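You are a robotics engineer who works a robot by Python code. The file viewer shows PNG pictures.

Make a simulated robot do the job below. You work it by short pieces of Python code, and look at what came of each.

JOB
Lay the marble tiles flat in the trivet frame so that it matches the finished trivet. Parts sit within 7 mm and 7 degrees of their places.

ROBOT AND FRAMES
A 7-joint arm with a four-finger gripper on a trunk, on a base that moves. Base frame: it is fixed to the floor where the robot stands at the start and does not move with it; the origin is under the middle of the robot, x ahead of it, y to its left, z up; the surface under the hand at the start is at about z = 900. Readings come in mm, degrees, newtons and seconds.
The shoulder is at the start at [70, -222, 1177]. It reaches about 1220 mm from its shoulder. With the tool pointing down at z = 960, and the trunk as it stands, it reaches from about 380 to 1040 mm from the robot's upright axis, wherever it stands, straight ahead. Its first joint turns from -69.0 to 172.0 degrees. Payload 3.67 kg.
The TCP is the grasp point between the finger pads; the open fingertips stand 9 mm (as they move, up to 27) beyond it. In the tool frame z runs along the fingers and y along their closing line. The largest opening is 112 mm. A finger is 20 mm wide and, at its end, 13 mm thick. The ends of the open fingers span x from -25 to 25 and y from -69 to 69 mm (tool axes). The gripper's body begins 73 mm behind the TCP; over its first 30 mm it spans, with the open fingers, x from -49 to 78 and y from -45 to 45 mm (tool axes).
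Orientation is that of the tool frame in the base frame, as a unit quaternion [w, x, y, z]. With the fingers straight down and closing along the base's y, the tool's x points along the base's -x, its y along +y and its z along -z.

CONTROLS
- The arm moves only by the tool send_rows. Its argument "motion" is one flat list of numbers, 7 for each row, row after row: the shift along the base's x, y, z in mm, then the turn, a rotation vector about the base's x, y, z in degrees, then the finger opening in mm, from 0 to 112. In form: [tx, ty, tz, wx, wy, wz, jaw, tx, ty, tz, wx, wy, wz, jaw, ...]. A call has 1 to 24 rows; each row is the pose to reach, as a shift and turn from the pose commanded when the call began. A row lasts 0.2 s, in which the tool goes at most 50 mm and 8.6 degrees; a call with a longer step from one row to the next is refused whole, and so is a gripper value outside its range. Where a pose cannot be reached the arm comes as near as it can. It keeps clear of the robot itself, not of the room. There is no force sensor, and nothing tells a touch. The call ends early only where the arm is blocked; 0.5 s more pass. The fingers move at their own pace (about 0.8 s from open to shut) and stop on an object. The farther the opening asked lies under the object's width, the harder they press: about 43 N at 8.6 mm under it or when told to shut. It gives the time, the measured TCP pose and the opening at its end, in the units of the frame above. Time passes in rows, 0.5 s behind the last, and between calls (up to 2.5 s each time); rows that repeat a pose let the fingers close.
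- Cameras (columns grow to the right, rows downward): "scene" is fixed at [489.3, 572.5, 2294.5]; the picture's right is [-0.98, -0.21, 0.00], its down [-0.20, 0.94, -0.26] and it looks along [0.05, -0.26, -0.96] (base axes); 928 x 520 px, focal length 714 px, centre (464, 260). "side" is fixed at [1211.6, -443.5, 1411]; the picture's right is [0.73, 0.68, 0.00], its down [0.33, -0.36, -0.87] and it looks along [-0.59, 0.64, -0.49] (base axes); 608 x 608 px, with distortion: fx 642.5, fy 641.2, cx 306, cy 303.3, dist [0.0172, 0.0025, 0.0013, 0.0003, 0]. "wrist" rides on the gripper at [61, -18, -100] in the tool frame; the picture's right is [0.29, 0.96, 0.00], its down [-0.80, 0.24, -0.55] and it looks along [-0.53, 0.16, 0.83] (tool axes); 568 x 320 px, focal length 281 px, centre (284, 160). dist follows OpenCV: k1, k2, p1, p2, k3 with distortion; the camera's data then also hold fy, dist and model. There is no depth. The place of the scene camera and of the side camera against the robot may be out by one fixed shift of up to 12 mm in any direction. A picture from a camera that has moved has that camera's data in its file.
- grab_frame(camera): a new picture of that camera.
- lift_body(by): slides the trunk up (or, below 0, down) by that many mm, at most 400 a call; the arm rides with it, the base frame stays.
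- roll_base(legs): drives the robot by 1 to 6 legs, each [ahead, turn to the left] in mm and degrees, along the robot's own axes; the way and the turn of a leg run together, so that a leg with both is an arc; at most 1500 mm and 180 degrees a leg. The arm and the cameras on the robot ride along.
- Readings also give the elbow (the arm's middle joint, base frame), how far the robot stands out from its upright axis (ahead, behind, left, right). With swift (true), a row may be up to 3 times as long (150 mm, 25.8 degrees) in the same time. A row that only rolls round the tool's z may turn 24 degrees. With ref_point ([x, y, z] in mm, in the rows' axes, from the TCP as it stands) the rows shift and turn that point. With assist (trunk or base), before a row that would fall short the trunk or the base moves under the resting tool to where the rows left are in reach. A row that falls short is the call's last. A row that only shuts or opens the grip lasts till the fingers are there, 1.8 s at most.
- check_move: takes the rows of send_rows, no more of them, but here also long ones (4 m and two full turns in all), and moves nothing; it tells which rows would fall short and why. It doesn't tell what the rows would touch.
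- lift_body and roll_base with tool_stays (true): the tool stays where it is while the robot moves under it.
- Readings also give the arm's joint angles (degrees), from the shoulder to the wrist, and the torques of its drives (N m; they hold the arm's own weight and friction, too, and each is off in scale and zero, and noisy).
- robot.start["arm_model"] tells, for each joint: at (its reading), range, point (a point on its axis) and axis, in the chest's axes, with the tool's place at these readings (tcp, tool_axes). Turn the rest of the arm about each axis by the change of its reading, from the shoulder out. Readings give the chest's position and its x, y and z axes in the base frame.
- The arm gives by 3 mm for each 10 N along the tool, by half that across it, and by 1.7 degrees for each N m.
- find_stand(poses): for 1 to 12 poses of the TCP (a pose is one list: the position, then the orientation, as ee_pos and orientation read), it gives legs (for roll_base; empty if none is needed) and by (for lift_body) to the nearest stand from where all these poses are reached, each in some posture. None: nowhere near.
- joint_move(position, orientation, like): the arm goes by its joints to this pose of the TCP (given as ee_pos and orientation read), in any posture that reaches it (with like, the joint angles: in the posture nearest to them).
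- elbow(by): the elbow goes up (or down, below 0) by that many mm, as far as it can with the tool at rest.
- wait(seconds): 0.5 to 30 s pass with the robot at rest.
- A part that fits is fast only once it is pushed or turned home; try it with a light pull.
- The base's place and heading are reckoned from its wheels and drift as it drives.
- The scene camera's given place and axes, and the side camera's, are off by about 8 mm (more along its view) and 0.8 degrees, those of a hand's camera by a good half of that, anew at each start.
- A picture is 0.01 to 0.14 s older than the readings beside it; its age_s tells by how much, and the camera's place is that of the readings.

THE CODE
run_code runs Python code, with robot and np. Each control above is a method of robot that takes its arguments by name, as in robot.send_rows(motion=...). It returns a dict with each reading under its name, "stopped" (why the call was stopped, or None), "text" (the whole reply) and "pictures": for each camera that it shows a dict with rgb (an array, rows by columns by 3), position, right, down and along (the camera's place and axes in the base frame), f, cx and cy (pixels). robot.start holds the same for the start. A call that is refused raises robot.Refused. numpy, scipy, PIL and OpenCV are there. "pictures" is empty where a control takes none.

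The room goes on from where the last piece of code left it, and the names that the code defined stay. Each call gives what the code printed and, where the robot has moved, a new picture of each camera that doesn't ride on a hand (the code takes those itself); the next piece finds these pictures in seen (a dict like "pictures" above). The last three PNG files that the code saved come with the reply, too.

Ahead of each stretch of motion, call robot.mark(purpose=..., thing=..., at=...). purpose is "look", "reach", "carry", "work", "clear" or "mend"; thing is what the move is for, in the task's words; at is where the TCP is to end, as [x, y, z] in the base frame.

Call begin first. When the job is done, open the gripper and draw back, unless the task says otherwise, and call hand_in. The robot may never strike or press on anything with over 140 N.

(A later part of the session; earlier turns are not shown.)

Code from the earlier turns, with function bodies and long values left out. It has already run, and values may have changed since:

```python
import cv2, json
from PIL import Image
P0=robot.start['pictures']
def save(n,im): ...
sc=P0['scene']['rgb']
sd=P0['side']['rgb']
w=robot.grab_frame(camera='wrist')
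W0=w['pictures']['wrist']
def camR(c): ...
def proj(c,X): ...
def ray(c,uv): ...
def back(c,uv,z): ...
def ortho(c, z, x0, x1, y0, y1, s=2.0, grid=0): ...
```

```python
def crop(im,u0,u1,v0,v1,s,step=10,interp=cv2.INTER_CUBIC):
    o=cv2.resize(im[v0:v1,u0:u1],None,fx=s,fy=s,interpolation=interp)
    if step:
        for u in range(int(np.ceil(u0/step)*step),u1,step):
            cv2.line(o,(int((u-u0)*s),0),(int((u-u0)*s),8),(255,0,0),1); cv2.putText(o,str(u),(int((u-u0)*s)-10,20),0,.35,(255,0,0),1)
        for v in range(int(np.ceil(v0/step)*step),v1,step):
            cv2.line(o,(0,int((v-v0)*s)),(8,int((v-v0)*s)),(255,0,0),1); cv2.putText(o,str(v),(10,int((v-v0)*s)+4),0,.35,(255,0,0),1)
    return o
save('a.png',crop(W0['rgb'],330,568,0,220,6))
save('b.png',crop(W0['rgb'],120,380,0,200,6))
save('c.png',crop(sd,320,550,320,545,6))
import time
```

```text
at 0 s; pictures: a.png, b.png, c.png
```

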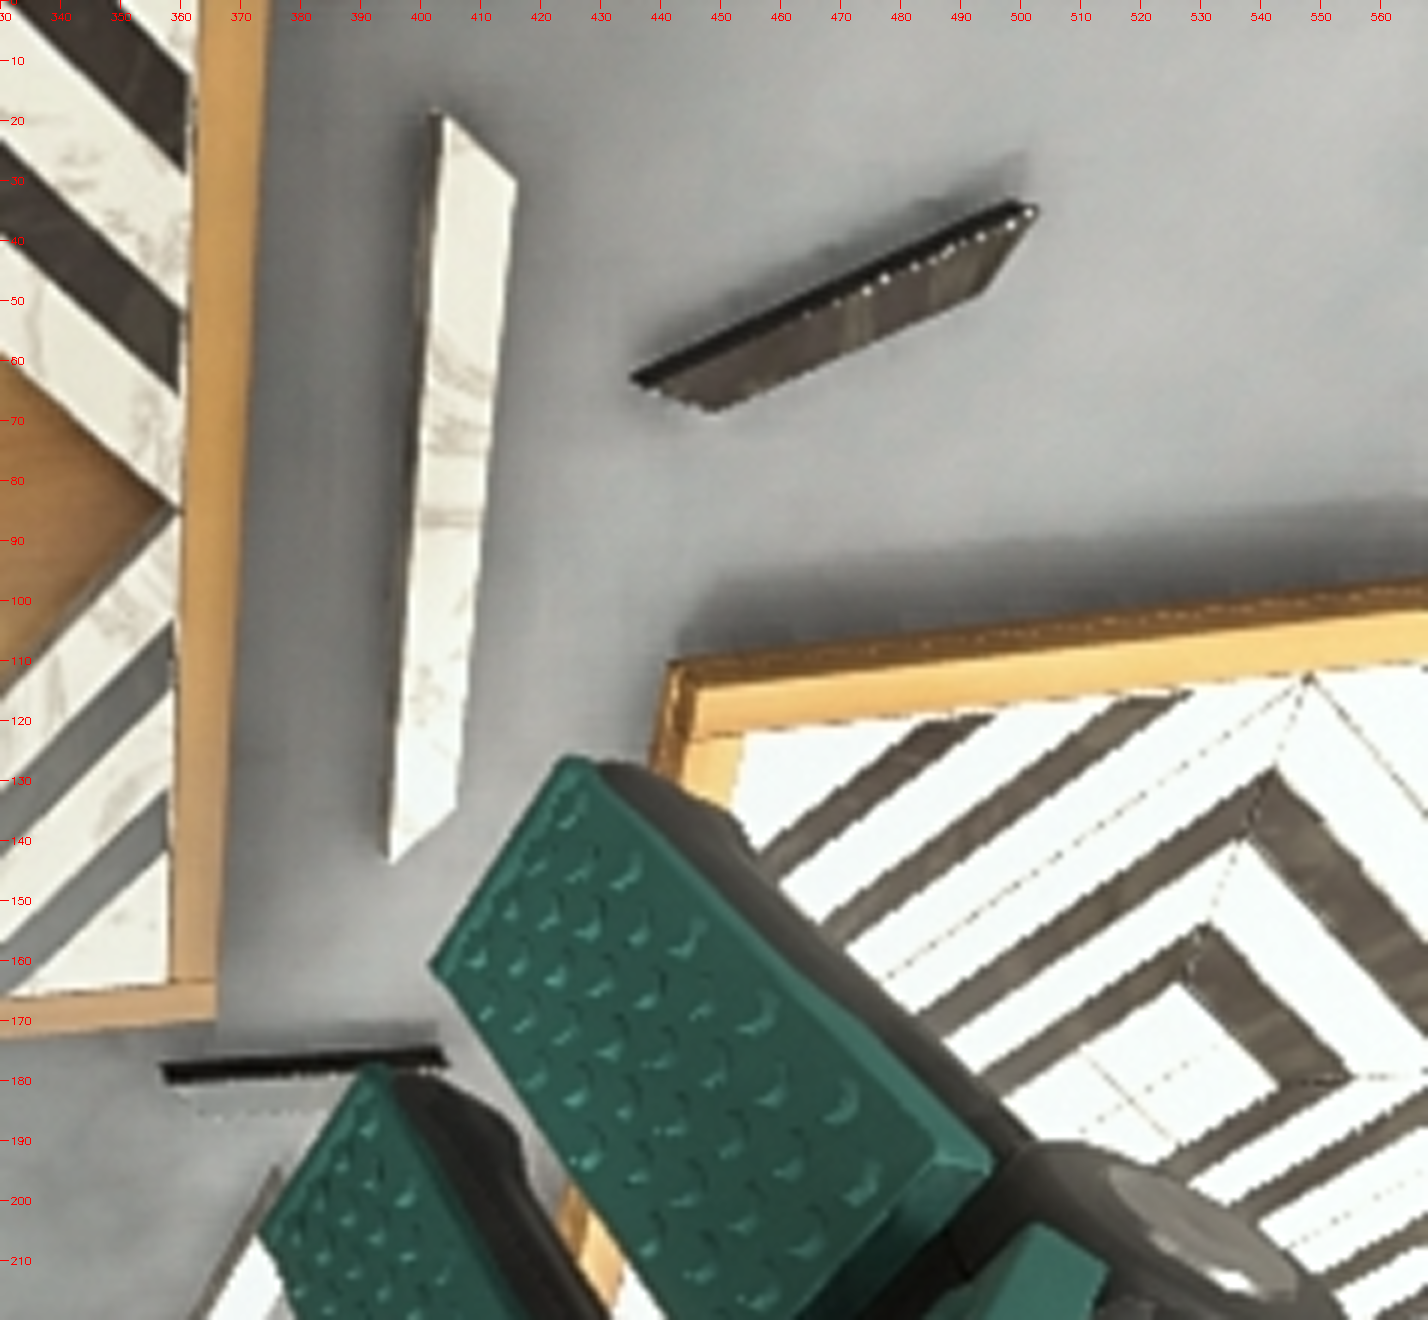

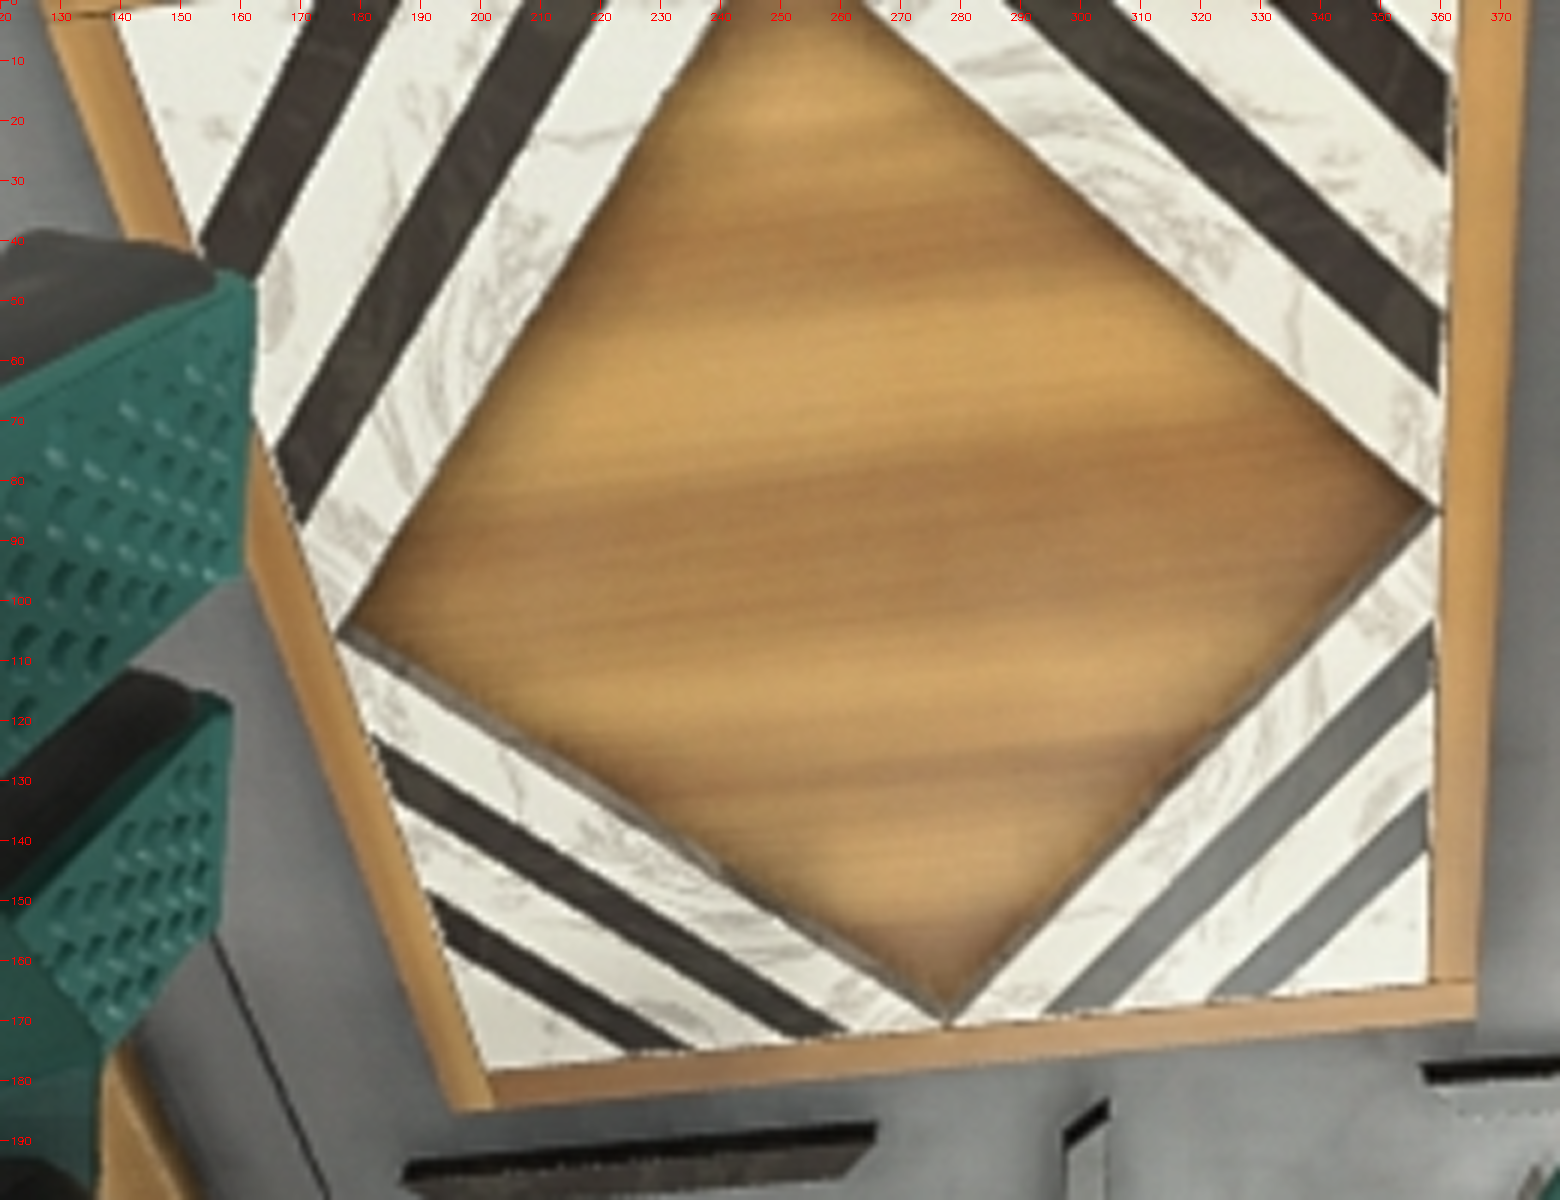

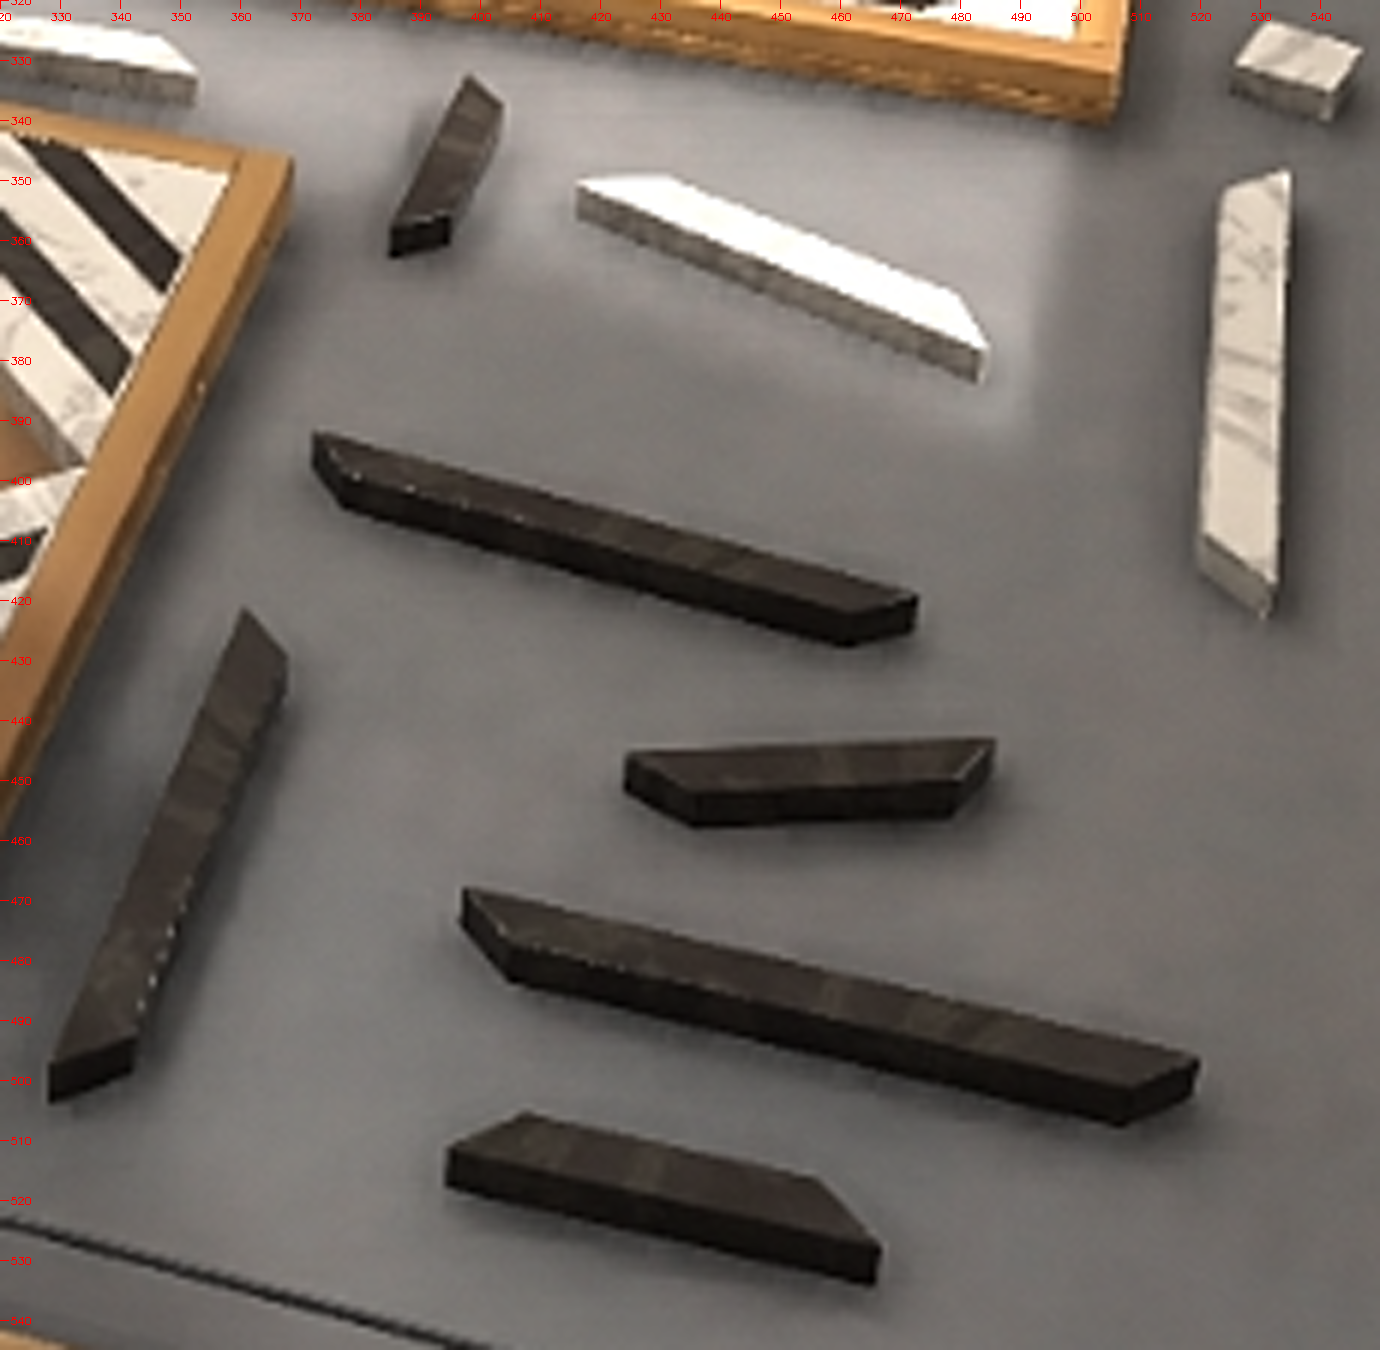

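```python
lib=r'''
import numpy as np, cv2
from scipy.optimize import least_squares
from scipy.ndimage import map_coordinates, gaussian_filter1d
from scipy.spatial.transform import Rotation as Rot
def unit(a): a=np.radians(a); return np.array([np.cos(a),np.sin(a)])
def vcam(v,p):
    c=dict(v['c']); k=v['cam']; R=camR(c)
    dr=np.radians([p[k+'.rx'],p[k+'.ry'],p[k+'.rz']]); dt=np.array([p[k+'.tx'],p[k+'.ty'],p[k+'.tz']])
    pos=np.array(c['position'])+dt@R
    R=Rot.from_rotvec(dr).as_matrix().T@R
    n=v['name']
    if n+'.dx' in p:
        dR=Rot.from_rotvec(np.radians([p[n+'.ax'],p[n+'.ay'],p[n+'.az']])).as_matrix()
        pos=v['tcp']+dR@(pos-v['tcp'])+np.array([p[n+'.dx'],p[n+'.dy'],p[n+'.dz']]); R=R@dR.T
    c['position']=pos; c['right'],c['down'],c['along']=R; c['R']=R
    c['f']=c['f']*p.get(k+'.f',1.0)
    if 'fy' in c: c['fy']=c['fy']*p.get(k+'.f',1.0)
    return c
def tile_poly(kind,p):
    # local: a = outward normal (long edge), b = along; origin mid-width
    if kind=='SQ':
        h=p['SQ.w']/2; return np.array([[h,-h],[h,h],[-h,h],[-h,-h]])
    w=p[kind+'.w']; L=p[kind+'.L']
    return np.array([[w/2,-L/2],[w/2,L/2],[-w/2,L/2-w],[-w/2,-L/2+w]])
def place2(Q,x,y,th):
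    n=unit(th); return np.array([x,y])+Q[...,:1]*n+Q[...,1:2]*np.array([-n[1],n[0]])
def obj_edges(o,p):
    # returns E (n,2,3), ccw so that outward normal is right of P0->P1; tags
    b=o.split('@')[0]
    if b in('F','G'):
        E=[];T=[]; z=p['zt']+p['hF']
        ds=[('d0',+1),('d1',-1),('d2',+1),('d3',-1),('d4',+1)]
        if b=='G': ds=ds[1:]+[('e1',+1),('e2',-1),('e3',+1),('e4',-1)]
        for k in range(4):
            for nm,pol in ds:
                d=p[nm]; h=(2*p['d0']-d if nm[0]=='d' else d)-1
                Q=place2(np.array([[d,-h],[d,h]]),p[o+'.x'],p[o+'.y'],p[o+'.th']+90*k)
                E.append(np.c_[Q,[z,z]]); T.append((nm,pol,k))
        return np.array(E),T
    kind=b[:2]; Q=place2(tile_poly(kind,p),p[o+'.x'],p[o+'.y'],p[o+'.th'])
    z0=p[o+'.z'] if o+'.z' in p else (p['zt']+p['hF']-p['t'] if '@' in o and o.split('@')[1][0]=='f' else p['zt'])
    Q2=np.roll(Q,-1,0); E=np.zeros((8,2,3)); E[:4,0,:2]=Q; E[:4,1,:2]=Q2; E[4:]=E[:4]; E[:4,:,2]=z0+p['t']; E[4:,:,2]=z0
    pol=+1 if kind[1]=='B' else -1
    return E,[('top',pol,i) for i in range(4)]+[('bot',pol,i) for i in range(4)]
def gray(v):
    if 'g' not in v: v['g']=v['c']['rgb'].astype(float).mean(2)
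    return v['g']
def measure_edge(v,c,e,pol,R=2.5,step=2.0,trim=2.5,thr=6,g=None):
    g=gray(v) if g is None else g
    C=c['position']; al=c['along']
    if ((e-C)@al).min()<20: return np.zeros((0,2))
    a,b=proj(c,e); L=np.linalg.norm(b-a)
    if L<2*trim+1 or L>5000: return np.zeros((0,2))
    n=max(2,int((L-2*trim)/step)); s=np.linspace(trim/L,1-trim/L,n)
    t=(b-a)/L; nr=np.array([t[1],-t[0]])
    d=e[1]-e[0]; out=np.array([d[1],-d[0],0]); out/=np.linalg.norm(out)
    mid=e.mean(0)
    if (proj(c,mid+out)-proj(c,mid))@nr<0: nr=-nr
    uv=a+s[:,None]*(b-a)
    if 'dist' in c: uv=proj(c,e[0]+s[:,None]*d)
    H,W=g.shape; m=R+2.5
    ok=(uv[:,0]>m)&(uv[:,0]<W-m)&(uv[:,1]>m)&(uv[:,1]<H-m); uv=uv[ok]
    if v.get('mask') is not None and len(uv):
        uv=uv[~v['mask'][uv[:,1].astype(int),uv[:,0].astype(int)]]
    if not len(uv): return np.zeros((0,2))
    o=np.arange(-R-1.5,R+1.51,.25)
    pr=0
    for tt in(-.8,0,.8):
        q=uv[:,None,:]+o[None,:,None]*nr+tt*t-.5
        pr=pr+map_coordinates(g,[q[...,1],q[...,0]],order=1,mode='nearest')/3
    gr=gaussian_filter1d(pr,2.0,axis=1,order=1,mode='nearest')*4*pol
    gi=gr[:,6:-6]; i=gi.argmax(1); r=np.arange(len(i))
    ok=(i>0)&(i<gi.shape[1]-1)&(gi[r,i]>thr)
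    i=i+6; y0,y1,y2=gr[r,i-1],gr[r,i],gr[r,i+1]
    off=o[i]+.25*.5*(y0-y2)/np.minimum(y0-2*y1+y2,-1e-9)
    return (uv+off[:,None]*nr)[ok]
def measure(v,p,objs,R=2.5,skip=None):
    c=vcam(v,p); M={}
    for o in objs:
        E,T=obj_edges(o,p); idx=[];U=[]
        for i,(e,(tag,pol,k)) in enumerate(zip(E,T)):
            d=e[1]-e[0]; out=np.array([d[1],-d[0],0]); out/=np.linalg.norm(out)
            w=c['position']-e.mean(0); facing=out@w/w[2]
            if skip and skip(o,tag,k,facing): continue
            if tag=='bot' and (facing<=0.02 or pol<0): continue
            if tag=='top' and pol>0 and facing>0.02: continue
            u=measure_edge(v,c,e,pol,R)
            if len(u)>=3: U.append(u); idx+= [i]*len(u)
        if U:
            U=np.vstack(U); cc=dict(v['c']); cc.update(right=[1,0,0],down=[0,1,0],along=[0,0,1])
            M[o]=(np.array(idx),ray(cc,U),U)
    v['M']=M; return M
def vres(v,p,cache=None,byobj=False):
    c=vcam(v,p); out={}
    fs=p.get(v['cam']+'.f',1.0)
    for o,(idx,xy,U) in v['M'].items():
        if cache is not None:
            if o not in cache: cache[o]=obj_edges(o,p)
            E,T=cache[o]
        else: E,T=obj_edges(o,p)
        P=(E-c['position'])@c['R'].T
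        m=np.cross(P[:,0],P[:,1]); m/=np.hypot(m[:,0],m[:,1])[:,None]
        pol=np.array([t[1] for t in T])
        r=c['f']*(m[idx]*(xy*np.array([1/fs,1/fs,1]))).sum(1)
        out[o]=r+p.get(v['cam']+'.b',0)*pol[idx]
    if byobj: return out
    return np.concatenate(list(out.values())) if out else np.zeros(0)
def solve(views,p,free,prior={},sig=0.5,iters=6,cov=False):
    p=dict(p); x=np.array([p[k] for k in free],float)
    pk=[(i,prior[k]) for i,k in enumerate(free) if k in prior]
    def rv(v,q): return vres(v,q)*v.get('w',1)/sig
    for it in range(iters):
        A=np.zeros((len(x),len(x))); g=np.zeros(len(x))
        for v in views:
            if not v['M']: continue
            cache={}; r=vres(v,p,cache)*v.get('w',1)/sig
            w=1/(1+(r*sig/v.get('w',1)/0.4)**2)
            cols=[];J=[]
            for i,k in enumerate(free):
                own=k.rsplit('.',1)[0] if '.' in k else None
                if own is None or own in('LW','LB','MW','SB','SQ'): ch={}
                elif own in(v['cam'],v['name']): ch=cache
                elif own in v['M']: ch={a:b for a,b in cache.items() if a!=own}
                else: continue
                q=dict(p); q[k]+=1e-4
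                J.append((vres(v,q,ch)*v.get('w',1)/sig-r)/1e-4); cols.append(i)
            if not cols: continue
            J=np.array(J); A[np.ix_(cols,cols)]+=(J*w)@J.T; g[cols]+=(J*w)@r
        for i,(m,s) in pk: A[i,i]+=1/s**2; g[i]+=(x[i]-m)/s**2
        A+=np.eye(len(x))*1e-4
        dx=-np.linalg.solve(A,g); x+=dx
        for k,a in zip(free,x): p[k]=float(a)
        if np.abs(dx).max()<2e-3: break
    if cov: return p,dict(zip(free,np.sqrt(np.diag(np.linalg.inv(A)))))
    return p
def overlay(v,p,objs,box=None,s=3,pts=True,bot=False):
    im=v['c']['rgb']; H,W=im.shape[:2]; u0,u1,v0,v1=box or (0,W,0,H)
    o=cv2.resize(im[v0:v1,u0:u1],None,fx=s,fy=s,interpolation=cv2.INTER_CUBIC); c=vcam(v,p)
    f=lambda q:tuple(np.round(((q-[u0,v0])*s-.5)*16).astype(int).tolist())
    for ob in objs:
        E,T=obj_edges(ob,p)
        for e,t in zip(E,T):
            if ((e-c['position'])@c['along']).min()<20 or (t[0]=='bot' and not bot): continue
            a,b=proj(c,e); cv2.line(o,f(a),f(b),(255,0,0) if t[0]!='bot' else (0,120,255),1,cv2.LINE_AA,4)
        if pts and ob in v.get('M',{}):
            for q in v['M'][ob][2]: cv2.circle(o,f(q),16,(0,255,0),-1,cv2.LINE_AA,4)
    return o
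'''
open('lib.py','w').write(lib); exec(lib)
o2w=lambda c,r:np.array([1020-r/1.8,680-c/1.8,910.])
VS=dict(name='s0',cam='scene',c=P0['scene']); VD=dict(name='d0v',cam='side',c=P0['side']); V0=dict(name='w0',cam='wrist',c=W0,tcp=np.array(robot.start['ee_pos']))
pts={'scene':[(983,428),(1363,264),None,(1143,807),(1173,346),(1443,452),(1334,724),(1063,617),(268,385),(648,217),(814,600),(436,765)],
'side':[(918,488),(1303,322),(1476,706),(1090,875),(1116,405),(1391,513),(1283,792),(1005,680),(178,460),(572,283),(760,660),(358,845)],
'wrist':[(948,465),(1330,301),(1493,683),None,(1140,384),(1411,494),None,(1035,657),None,None,(783,637),None]}
p={}; prior={}
for k,(st,sr) in dict(scene=(9,.6),side=(9,.6),wrist=(3,.35)).items():
    for a in 'xyz': p[f'{k}.t{a}']=0; p[f'{k}.r{a}']=0; prior[f'{k}.t{a}']=(0,st); prior[f'{k}.r{a}']=(0,sr)
    p[k+'.b']=0; prior[k+'.b']=(0,.2)
ck=[k for k in p if k[-1]!='b']
X0=np.array([o2w(*(a or b))[:2] for a,b in zip(pts['scene'],pts['side'])])
def f(x):
    q=dict(zip(ck,x[:18])); X=np.c_[x[19:].reshape(-1,2),np.full(12,x[18])]; r=[x[i]/prior[k][1] for i,k in enumerate(ck)]+[(x[18]-916)/5]
    for v in(VS,VD,V0):
        c=vcam(v,q)
        for i,a in enumerate(pts[v['cam']]):
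            if a: r+=list((proj(c,X[i])-proj(v['c'],o2w(*a)))/.7)
    return np.array(r)
s=least_squares(f,np.r_[np.zeros(18),916,X0.ravel()]); print(np.round(s.x,2),s.cost)
p.update(zip(ck,s.x[:18])); X=s.x[19:].reshape(-1,2)
print(X[:4].mean(0),X[4:8].mean(0),X[8:].mean(0),np.linalg.norm(X[4:8]-np.roll(X[4:8],1,0),axis=1))
```

```text
[ 4.3100e+00 -4.6000e-01  3.6100e+00  5.9000e-01 -4.9000e-01 -4.0000e-01
 -3.3900e+00 -9.0000e-02  6.5800e+00  5.0000e-02  4.4600e+00  3.8000e-01
 -3.5000e-01  1.2000e-01  1.3600e+00 -1.3000e-01 -5.7000e-01 -8.0000e-02
  9.1518e+02  7.5955e+02  1.4972e+02  8.4907e+02 -5.8630e+01  6.4012e+02
 -1.4930e+02  5.4995e+02  5.8890e+01  8.0391e+02  4.4230e+01  7.4458e+02
 -1.0417e+02  5.9501e+02 -4.5730e+01  6.5498e+02  1.0321e+02  7.8013e+02
  5.4285e+02  8.7297e+02  3.3377e+02  6.6495e+02  2.3963e+02  5.7149e+02
  4.4919e+02] 13.04802013317166
[6.99672068e+02 1.69133277e-01] [ 6.99621552e+02 -6.15018202e-01] [722.3849584  391.36004441] [160.19051283 159.81723621 160.57851402 160.56196165]
at 0 s; pictures: none, as the robot has not moved
```

```python
np.set_printoptions(suppress=True,precision=2,linewidth=180)
p.update({'zt':899.,'hF':16.,'t':10.,'d0':80.,'d1':96.,'d2':108.,'d3':124.,'d4':136.,'e1':64.,'e2':52.,'e3':36.,'e4':24.,
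 'F.x':699.6,'F.y':0.,'F.th':-21.7,'G.x':722.4,'G.y':391.4,'G.th':-20.7,
 'LW.w':15.5,'LW.L':158,'LB.w':11.5,'LB.L':126,'MW.w':15.5,'MW.L':102,'SB.w':11.5,'SB.L':70,'SQ.w':23.5})
cs=vcam(VS,p)
def so(a): return back(cs,proj(VS['c'],o2w(*a)),909)[0,:2]
def sz(a): return back(cs,[220+a[0]/3.4,70+a[1]/3.4],909)[0,:2]
init={'LW1':(so,(905,503),(1023,758),(890,530)),'LW2':(so,(802,936),(1078,868),(812,905)),'LW3':(so,(645,838),(768,1097),(680,848)),'LW4':(so,(657,117),(917,0),(685,130)),
'LB1':(so,(1172,268),(1390,172),(1182,240)),'LB2':(so,(1263,868),(1477,770),(1272,842)),'LB3':(so,(1007,90),(1072,310),(1035,100)),'LB4':(sz,(95,243),(300,207),(112,221)),
'MW1':(so,(860,145),(868,332),(833,175)),'MW2':(so,(135,307),(147,492),(165,330)),'MW3':(so,(358,923),(515,826),(362,888)),'MW4':(so,(578,926),(603,1108),(608,947)),
'SB1':(so,(822,417),(944,368),(832,390)),'SB2':(so,(817,792),(912,702),(815,765)),'SB3':(so,(1057,33),(1148,124),(1087,30)),'SB4':(sz,(158,145),(271,121),(178,159))}
for k,(fn,a,b,c) in init.items():
    a,b,c=fn(a),fn(b),fn(c); t=(b-a)/np.linalg.norm(b-a); n=np.array([t[1],-t[0]])
    if (c-a)@n>0: n=-n
    m=(a+b)/2-n*p[k[:2]+'.w']/2; p[k+'.x'],p[k+'.y']=m; p[k+'.th']=np.degrees(np.arctan2(n[1],n[0]))
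for k,(c,a,b) in {'SQ1':((568,152),(541,130),(588,126)),'SQ2':((587,800),(559,786),(601,771)),'SQ3':((385,1021),(354,1017),(390,990)),'SQ4':((1200,869),(1171,856),(1214,840))}.items():
    p[k+'.x'],p[k+'.y']=so(c); d=so(b)-so(a); p[k+'.th']=np.degrees(np.arctan2(d[1],d[0]))
TILES=list(init)+['SQ1','SQ2','SQ3','SQ4']
def gmask_open():
    m=np.zeros((320,568),np.uint8)
    for poly in ([(0,55),(65,58),(118,36),(165,42),(163,100),(160,155),(140,180),(140,200),(200,215),(210,245),(380,272),(400,270),(370,205),(392,174),(402,172),(399,160),(425,122),(455,130),(505,187),(558,210),(530,290),(540,320),(0,320)],):
        cv2.fillPoly(m,[np.array(poly,np.int32)],1)
    return cv2.dilate(m,np.ones((9,9),np.uint8))>0
V0['mask']=gmask_open()
m=np.zeros((520,928),bool); m[:148,412:468]=True; VS['mask']=m
views=[VS,VD,V0]
prior.update({'zt':(900,4),'hF':(16,3),'t':(10,1)})
posek=lambda os:[f'{o}.{a}' for o in os for a in('x','y','th')]
camk=[k for k in p if k.split('.')[0] in('scene','side','wrist')]
dimk=['d0','d1','d2','d3','d4','e1','e2','e3','e4']; tk=['LW.w','LW.L','LB.w','LB.L','MW.w','MW.L','SB.w','SB.L','SQ.w']
for R in(2.5,1.5):
    for v in views: measure(v,p,['F','G'],R)
    p=solve(views,p,camk+posek('FG')+dimk+['zt'],prior)
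for R in(3,2,1.5):
    for v in views: measure(v,p,['F','G']+TILES,R)
    p,sg=solve(views,p,camk+posek(['F','G']+TILES)+dimk+tk+['zt','hF','t'],prior,cov=True)
    print([ (len(vres(v,p)),round(np.std(vres(v,p)),2)) for v in views])
print({k:(round(p[k],2),round(sg[k],2)) for k in camk+posek('FG')+dimk+tk+['zt','hF','t']})
for o in TILES: print(o,np.array([p[k] for k in posek([o])]))
save('a.png',overlay(VS,p,['F','G']+TILES,(220,570,70,460),3.6,pts=False))
save('b.png',overlay(VD,p,['F','G']+TILES,(80,580,200,560),3,pts=False,bot=True))
save('c.png',overlay(V0,p,['F','G']+TILES,None,2.8,pts=False))
```

```text
[(1712, np.float64(0.16)), (1838, np.float64(0.18)), (1262, np.float64(0.17))]
[(1704, np.float64(0.15)), (2156, np.float64(0.17)), (1336, np.float64(0.17))]
[(1709, np.float64(0.15)), (2166, np.float64(0.17)), (1341, np.float64(0.18))]
{'scene.tx': (2.28, np.float64(3.96)), 'scene.rx': (-0.24, np.float64(0.07)), 'scene.ty': (7.91, np.float64(3.48)), 'scene.ry': (0.67, np.float64(0.09)), 'scene.tz': (1.86, np.float64(6.99)), 'scene.rz': (-0.47, np.float64(0.23)), 'scene.b': (0.19, np.float64(0.03)), 'side.tx': (-3.58, np.float64(4.13)), 'side.rx': (-0.26, np.float64(0.02)), 'side.ty': (4.3, np.float64(2.59)), 'side.ry': (0.07, np.float64(0.21)), 'side.tz': (5.09, np.float64(4.8)), 'side.rz': (0.18, np.float64(0.12)), 'side.b': (0.14, np.float64(0.03)), 'wrist.tx': (-0.87, np.float64(2.7)), 'wrist.rx': (0.13, np.float64(0.04)), 'wrist.ty': (1.79, np.float64(2.57)), 'wrist.ry': (-0.12, np.float64(0.14)), 'wrist.tz': (-1.51, np.float64(2.41)), 'wrist.rz': (-0.05, np.float64(0.2)), 'wrist.b': (0.25, np.float64(0.04)), 'F.x': (700.16, np.float64(2.73)), 'F.y': (-0.72, np.float64(2.71)), 'F.th': (-21.5, np.float64(0.24)), 'G.x': (722.3, np.float64(3.21)), 'G.y': (390.82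, np.float64(3.46)), 'G.th': (-21.13, np.float64(0.25)), 'd0': (80.84, np.float64(0.45)), 'd1': (95.22, np.float64(0.53)), 'd2': (107.26, np.float64(0.59)), 'd3': (122.85, np.float64(0.68)), 'd4': (134.84, np.float64(0.75)), 'e1': (65.86, np.float64(0.37)), 'e2': (52.58, np.float64(0.3)), 'e3': (37.67, np.float64(0.23)), 'e4': (24.36, np.float64(0.18)), 'LW.w': (13.56, np.float64(0.15)), 'LW.L': (157.39, np.float64(1.07)), 'LB.w': (12.2, np.float64(0.16)), 'LB.L': (129.45, np.float64(0.9)), 'MW.w': (14.7, np.float64(0.19)), 'MW.L': (103.75, np.float64(1.11)), 'SB.w': (11.99, np.float64(0.17)), 'SB.L': (72.51, np.float64(0.64)), 'SQ.w': (23.74, np.float64(0.33)), 'zt': (898.0, np.float64(2.83)), 'hF': (17.59, np.float64(0.15)), 't': (9.34, np.float64(0.14))}
LW1 [644.89 160.39 -64.57]
LW2 [ 503.97  169.26 -166.44]
LW3 [463.59 290.25 114.92]
LW4 [958.41 251.87  24.34]
LB1 [ 881.    -17.42 -156.82]
LB2 [ 549.38  -70.89 -154.34]
LB3 [888.43 107.81 107.73]
LB4 [988.24  25.36 113.99]
MW1 [863.96 219.9  -87.21]
MW2 [774.19 604.04  93.92]
MW3 [ 516.73  450.64 -147.91]
MW4 [433.96 353.58  97.8 ]
SB1 [ 784.97  200.85 -158.83]
SB2 [ 587.46  212.28 -135.8 ]
SB3 [958.04  75.49 136.03]
SB4 [990.85 -26.86 -64.32]
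SQ1 [911.42 376.25 -81.  ]
SQ2 [552.82 362.65 -67.72]
SQ3 [430.31 473.85 -51.38]
SQ4 [516.54  21.83 -62.74]
at 0 s; pictures: a.png, b.png, c.png
```

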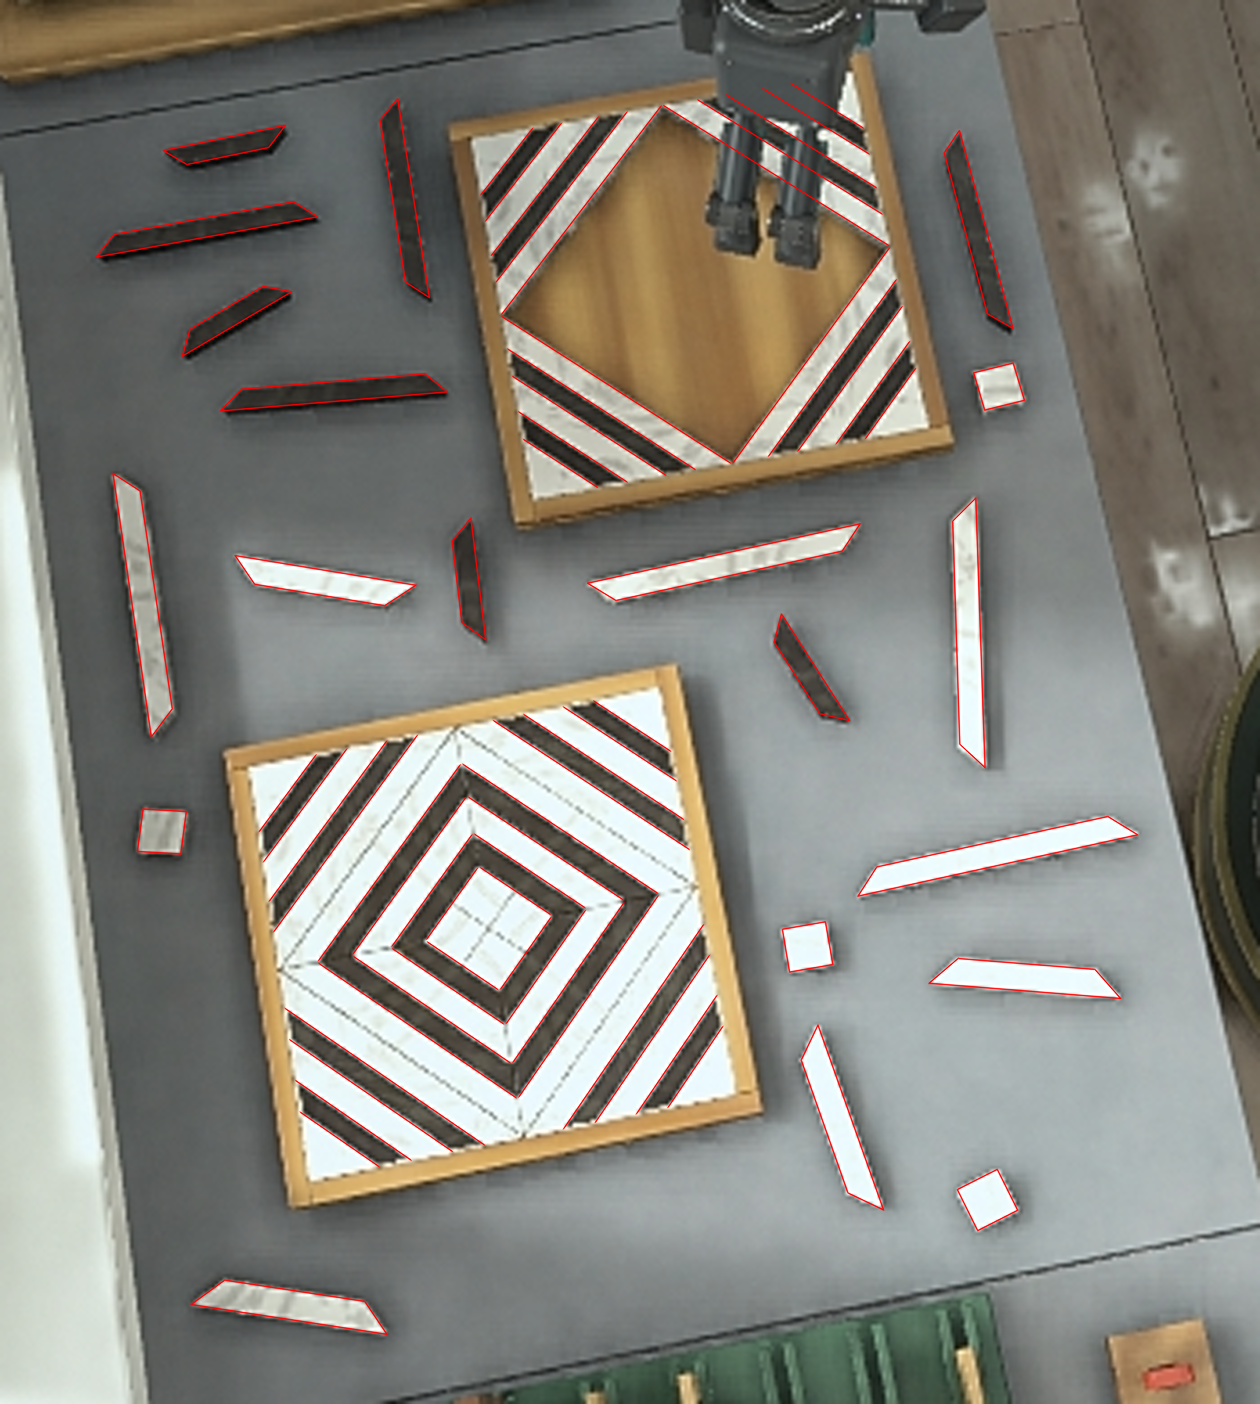

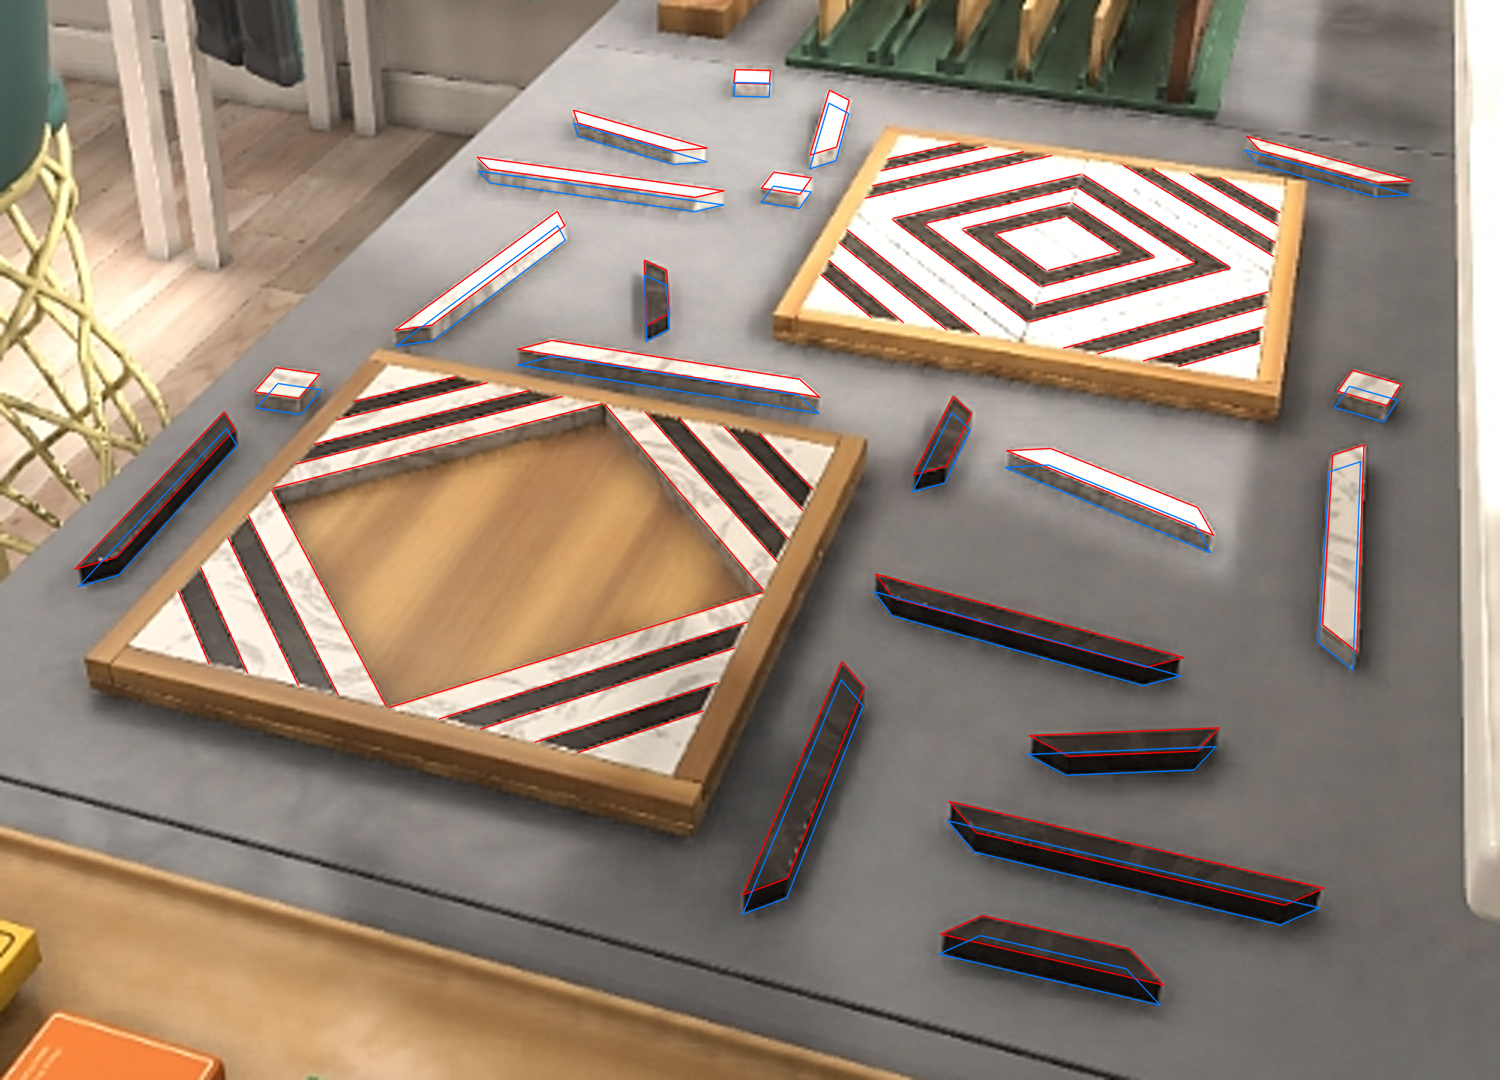

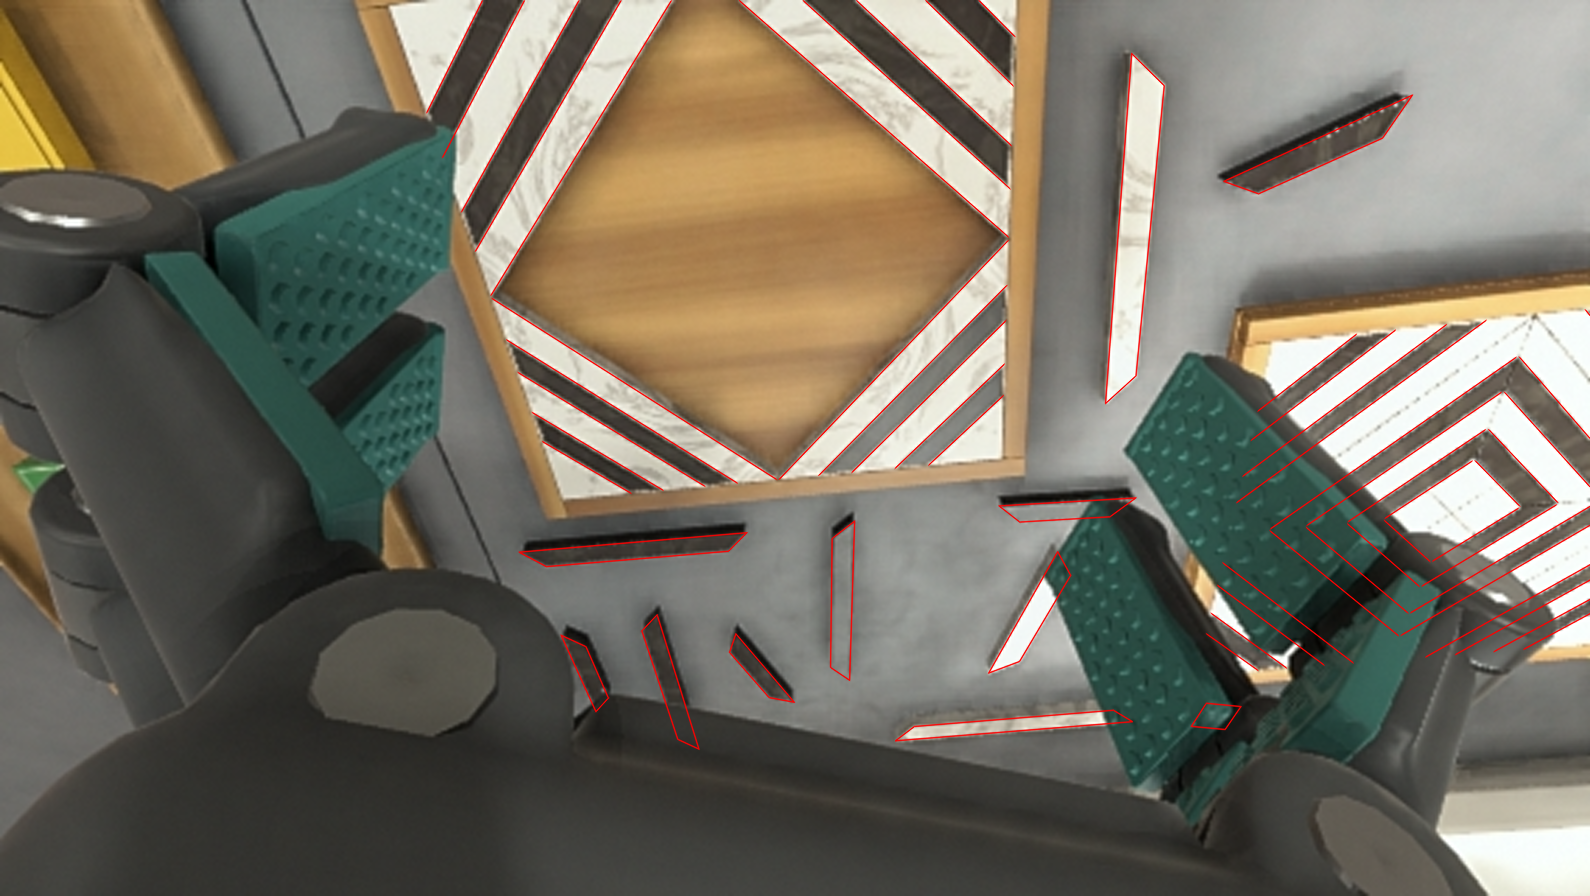

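```python
def wrap(a): return (a+180)%360-180
for o in TILES:
    x,y,th=[p[k] for k in posek([o])]
    for psi in sorted([wrap(th+90),wrap(th-90)]):
        r=robot.check_move(motion=[x-635.9,y-5.1,990-1141,0,0,psi,50, x-635.9,y-5.1,928-1141,0,0,psi,50])
        print(o,round(psi),r['text'][:330].replace('\n',' | '))
print(r.keys())
save('a.png',crop(sc,170,300,90,260,7))
save('b.png',crop(sd,500,608,400,560,7))
```

```text
LW1 -155 would fall short: row 1, 2 (row 1: the arm would meet the robot's body; short by 31.0 mm and 22.0 degrees; another posture of the arm reaches the last pose; with assist the robot looks for a place from which the rows are in reach)
LW1 25 every row is in reach
LW2 -76 every row is in reach
LW2 104 every row is in reach
LW3 -155 would fall short: row 1, 2 (row 1: the arm would meet the robot's body; short by 101.0 mm and 43.0 degrees; another posture of the arm reaches the last pose; with assist the robot looks for a place from which the rows are in reach)
LW3 25 every row is in reach
LW4 -66 would fall short: row 1, 2 (row 1: joint 2 at its end (1 is at the shoulder); short by 8.0 mm and 1.0 degrees; no clear posture reaches the last pose from here; it does with the base 100.0 mm ahead and 0.0 to the left; it does with the tool turned by [28.0, -11.0, 0.0] degrees about the base axes; with assist the robot looks for
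LW4 114 would fall short: row 1, 2 (row 1: joint 2 at its end (1 is at the shoulder); short by 7.0 mm and 2.0 degrees; no clear posture reaches the last pose from here; it does with the base 100.0 mm ahead and 0.0 to the left; it does with the tool turned by [12.0, -27.0, 0.0] degrees about the base axes; with assist the robot looks for
LB1 -67 every row is in reach
LB1 113 every row is in reach
LB2 -64 every row is in reach
LB2 116 every row is in reach
LB3 -162 would fall short: row 1, 2 (row 1: the arm would meet the robot's body; short by 19.0 mm and 10.0 degrees; another posture of the arm reaches the last pose; with assist the robot looks for a place from which the rows are in reach)
LB3 18 every row is in reach
LB4 -156 every row is in reach
LB4 24 every row is in reach
MW1 -177 would fall short: row 1, 2 (row 1: the arm would meet the robot's body; short by 77.0 mm and 39.0 degrees; another posture of the arm reaches the last pose; with assist the robot looks for a place from which the rows are in reach)
MW1 3 every row is in reach
MW2 -176 would fall short: row 1, 2 (row 1: the arm would meet the robot's body; short by 232.0 mm and 65.0 degrees; no clear posture reaches the last pose from here; with assist the robot looks for a place from which the rows are in reach)
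MW2 4 would fall short: row 1, 2 (row 1: joint 2 at its end (1 is at the shoulder); short by 163.0 mm and 1.0 degrees; no clear posture reaches the last pose from here; with assist the robot looks for a place from which the rows are in reach)
MW3 -58 every row is in reach
MW3 122 every row is in reach
MW4 -172 would fall short: row 1, 2 (row 1: the arm would meet the robot's body; short by 155.0 mm and 61.0 degrees; another posture of the arm reaches the last pose; with assist the robot looks for a place from which the rows are in reach)
MW4 8 every row is in reach
SB1 -69 every row is in reach
SB1 111 every row is in reach
SB2 -46 every row is in reach
SB2 134 every row is in reach
SB3 -134 every row is in reach
SB3 46 every row is in reach
SB4 -154 every row is in reach
SB4 26 every row is in reach
SQ1 -171 would fall short: row 1, 2 (row 1: joint 2, 7 at its end (1 is at the shoulder); short by 113.0 mm and 40.0 degrees; no clear posture reaches the last pose from here; it does with the base 200.0 mm ahead and 0.0 to the left; it does with the tool turned by [24.0, -18.0, 0.0] degrees about the base axes; with assist the robot loo
SQ1 9 would fall short: row 1, 2 (row 1: joint 2 at its end (1 is at the shoulder); short by 45.0 mm and 1.0 degrees; no clear posture reaches the last pose from here; it does with the base 200.0 mm ahead and 0.0 to the left; it does with the tool turned by [24.0, -18.0, 0.0] degrees about the base axes; with assist the robot looks fo
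SQ2 -158 would fall short: row 1, 2 (row 1: the arm would meet the robot's body; short by 120.0 mm and 48.0 degrees; another posture of the arm reaches the last pose; with assist the robot looks for a place from which the rows are in reach)
SQ2 22 every row is in reach
SQ3 -141 would fall short: row 1, 2 (row 1: the arm would meet the robot's body; short by 178.0 mm and 48.0 degrees; another posture of the arm reaches the last pose; with assist the robot looks for a place from which the rows are in reach)
SQ3 39 every row is in reach
SQ4 -153 would fall short: row 2 (row 2: the arm would meet the robot's body; short by 63.0 mm and 1.0 degrees; another posture of the arm reaches the last pose; with assist the robot looks for a place from which the rows are in reach)
SQ4 27 every row is in reach
dict_keys(['stopped', 'text', 'every row is in reach', 'pictures'])
at 0 s; pictures: scene, side, a.png, b.png
```

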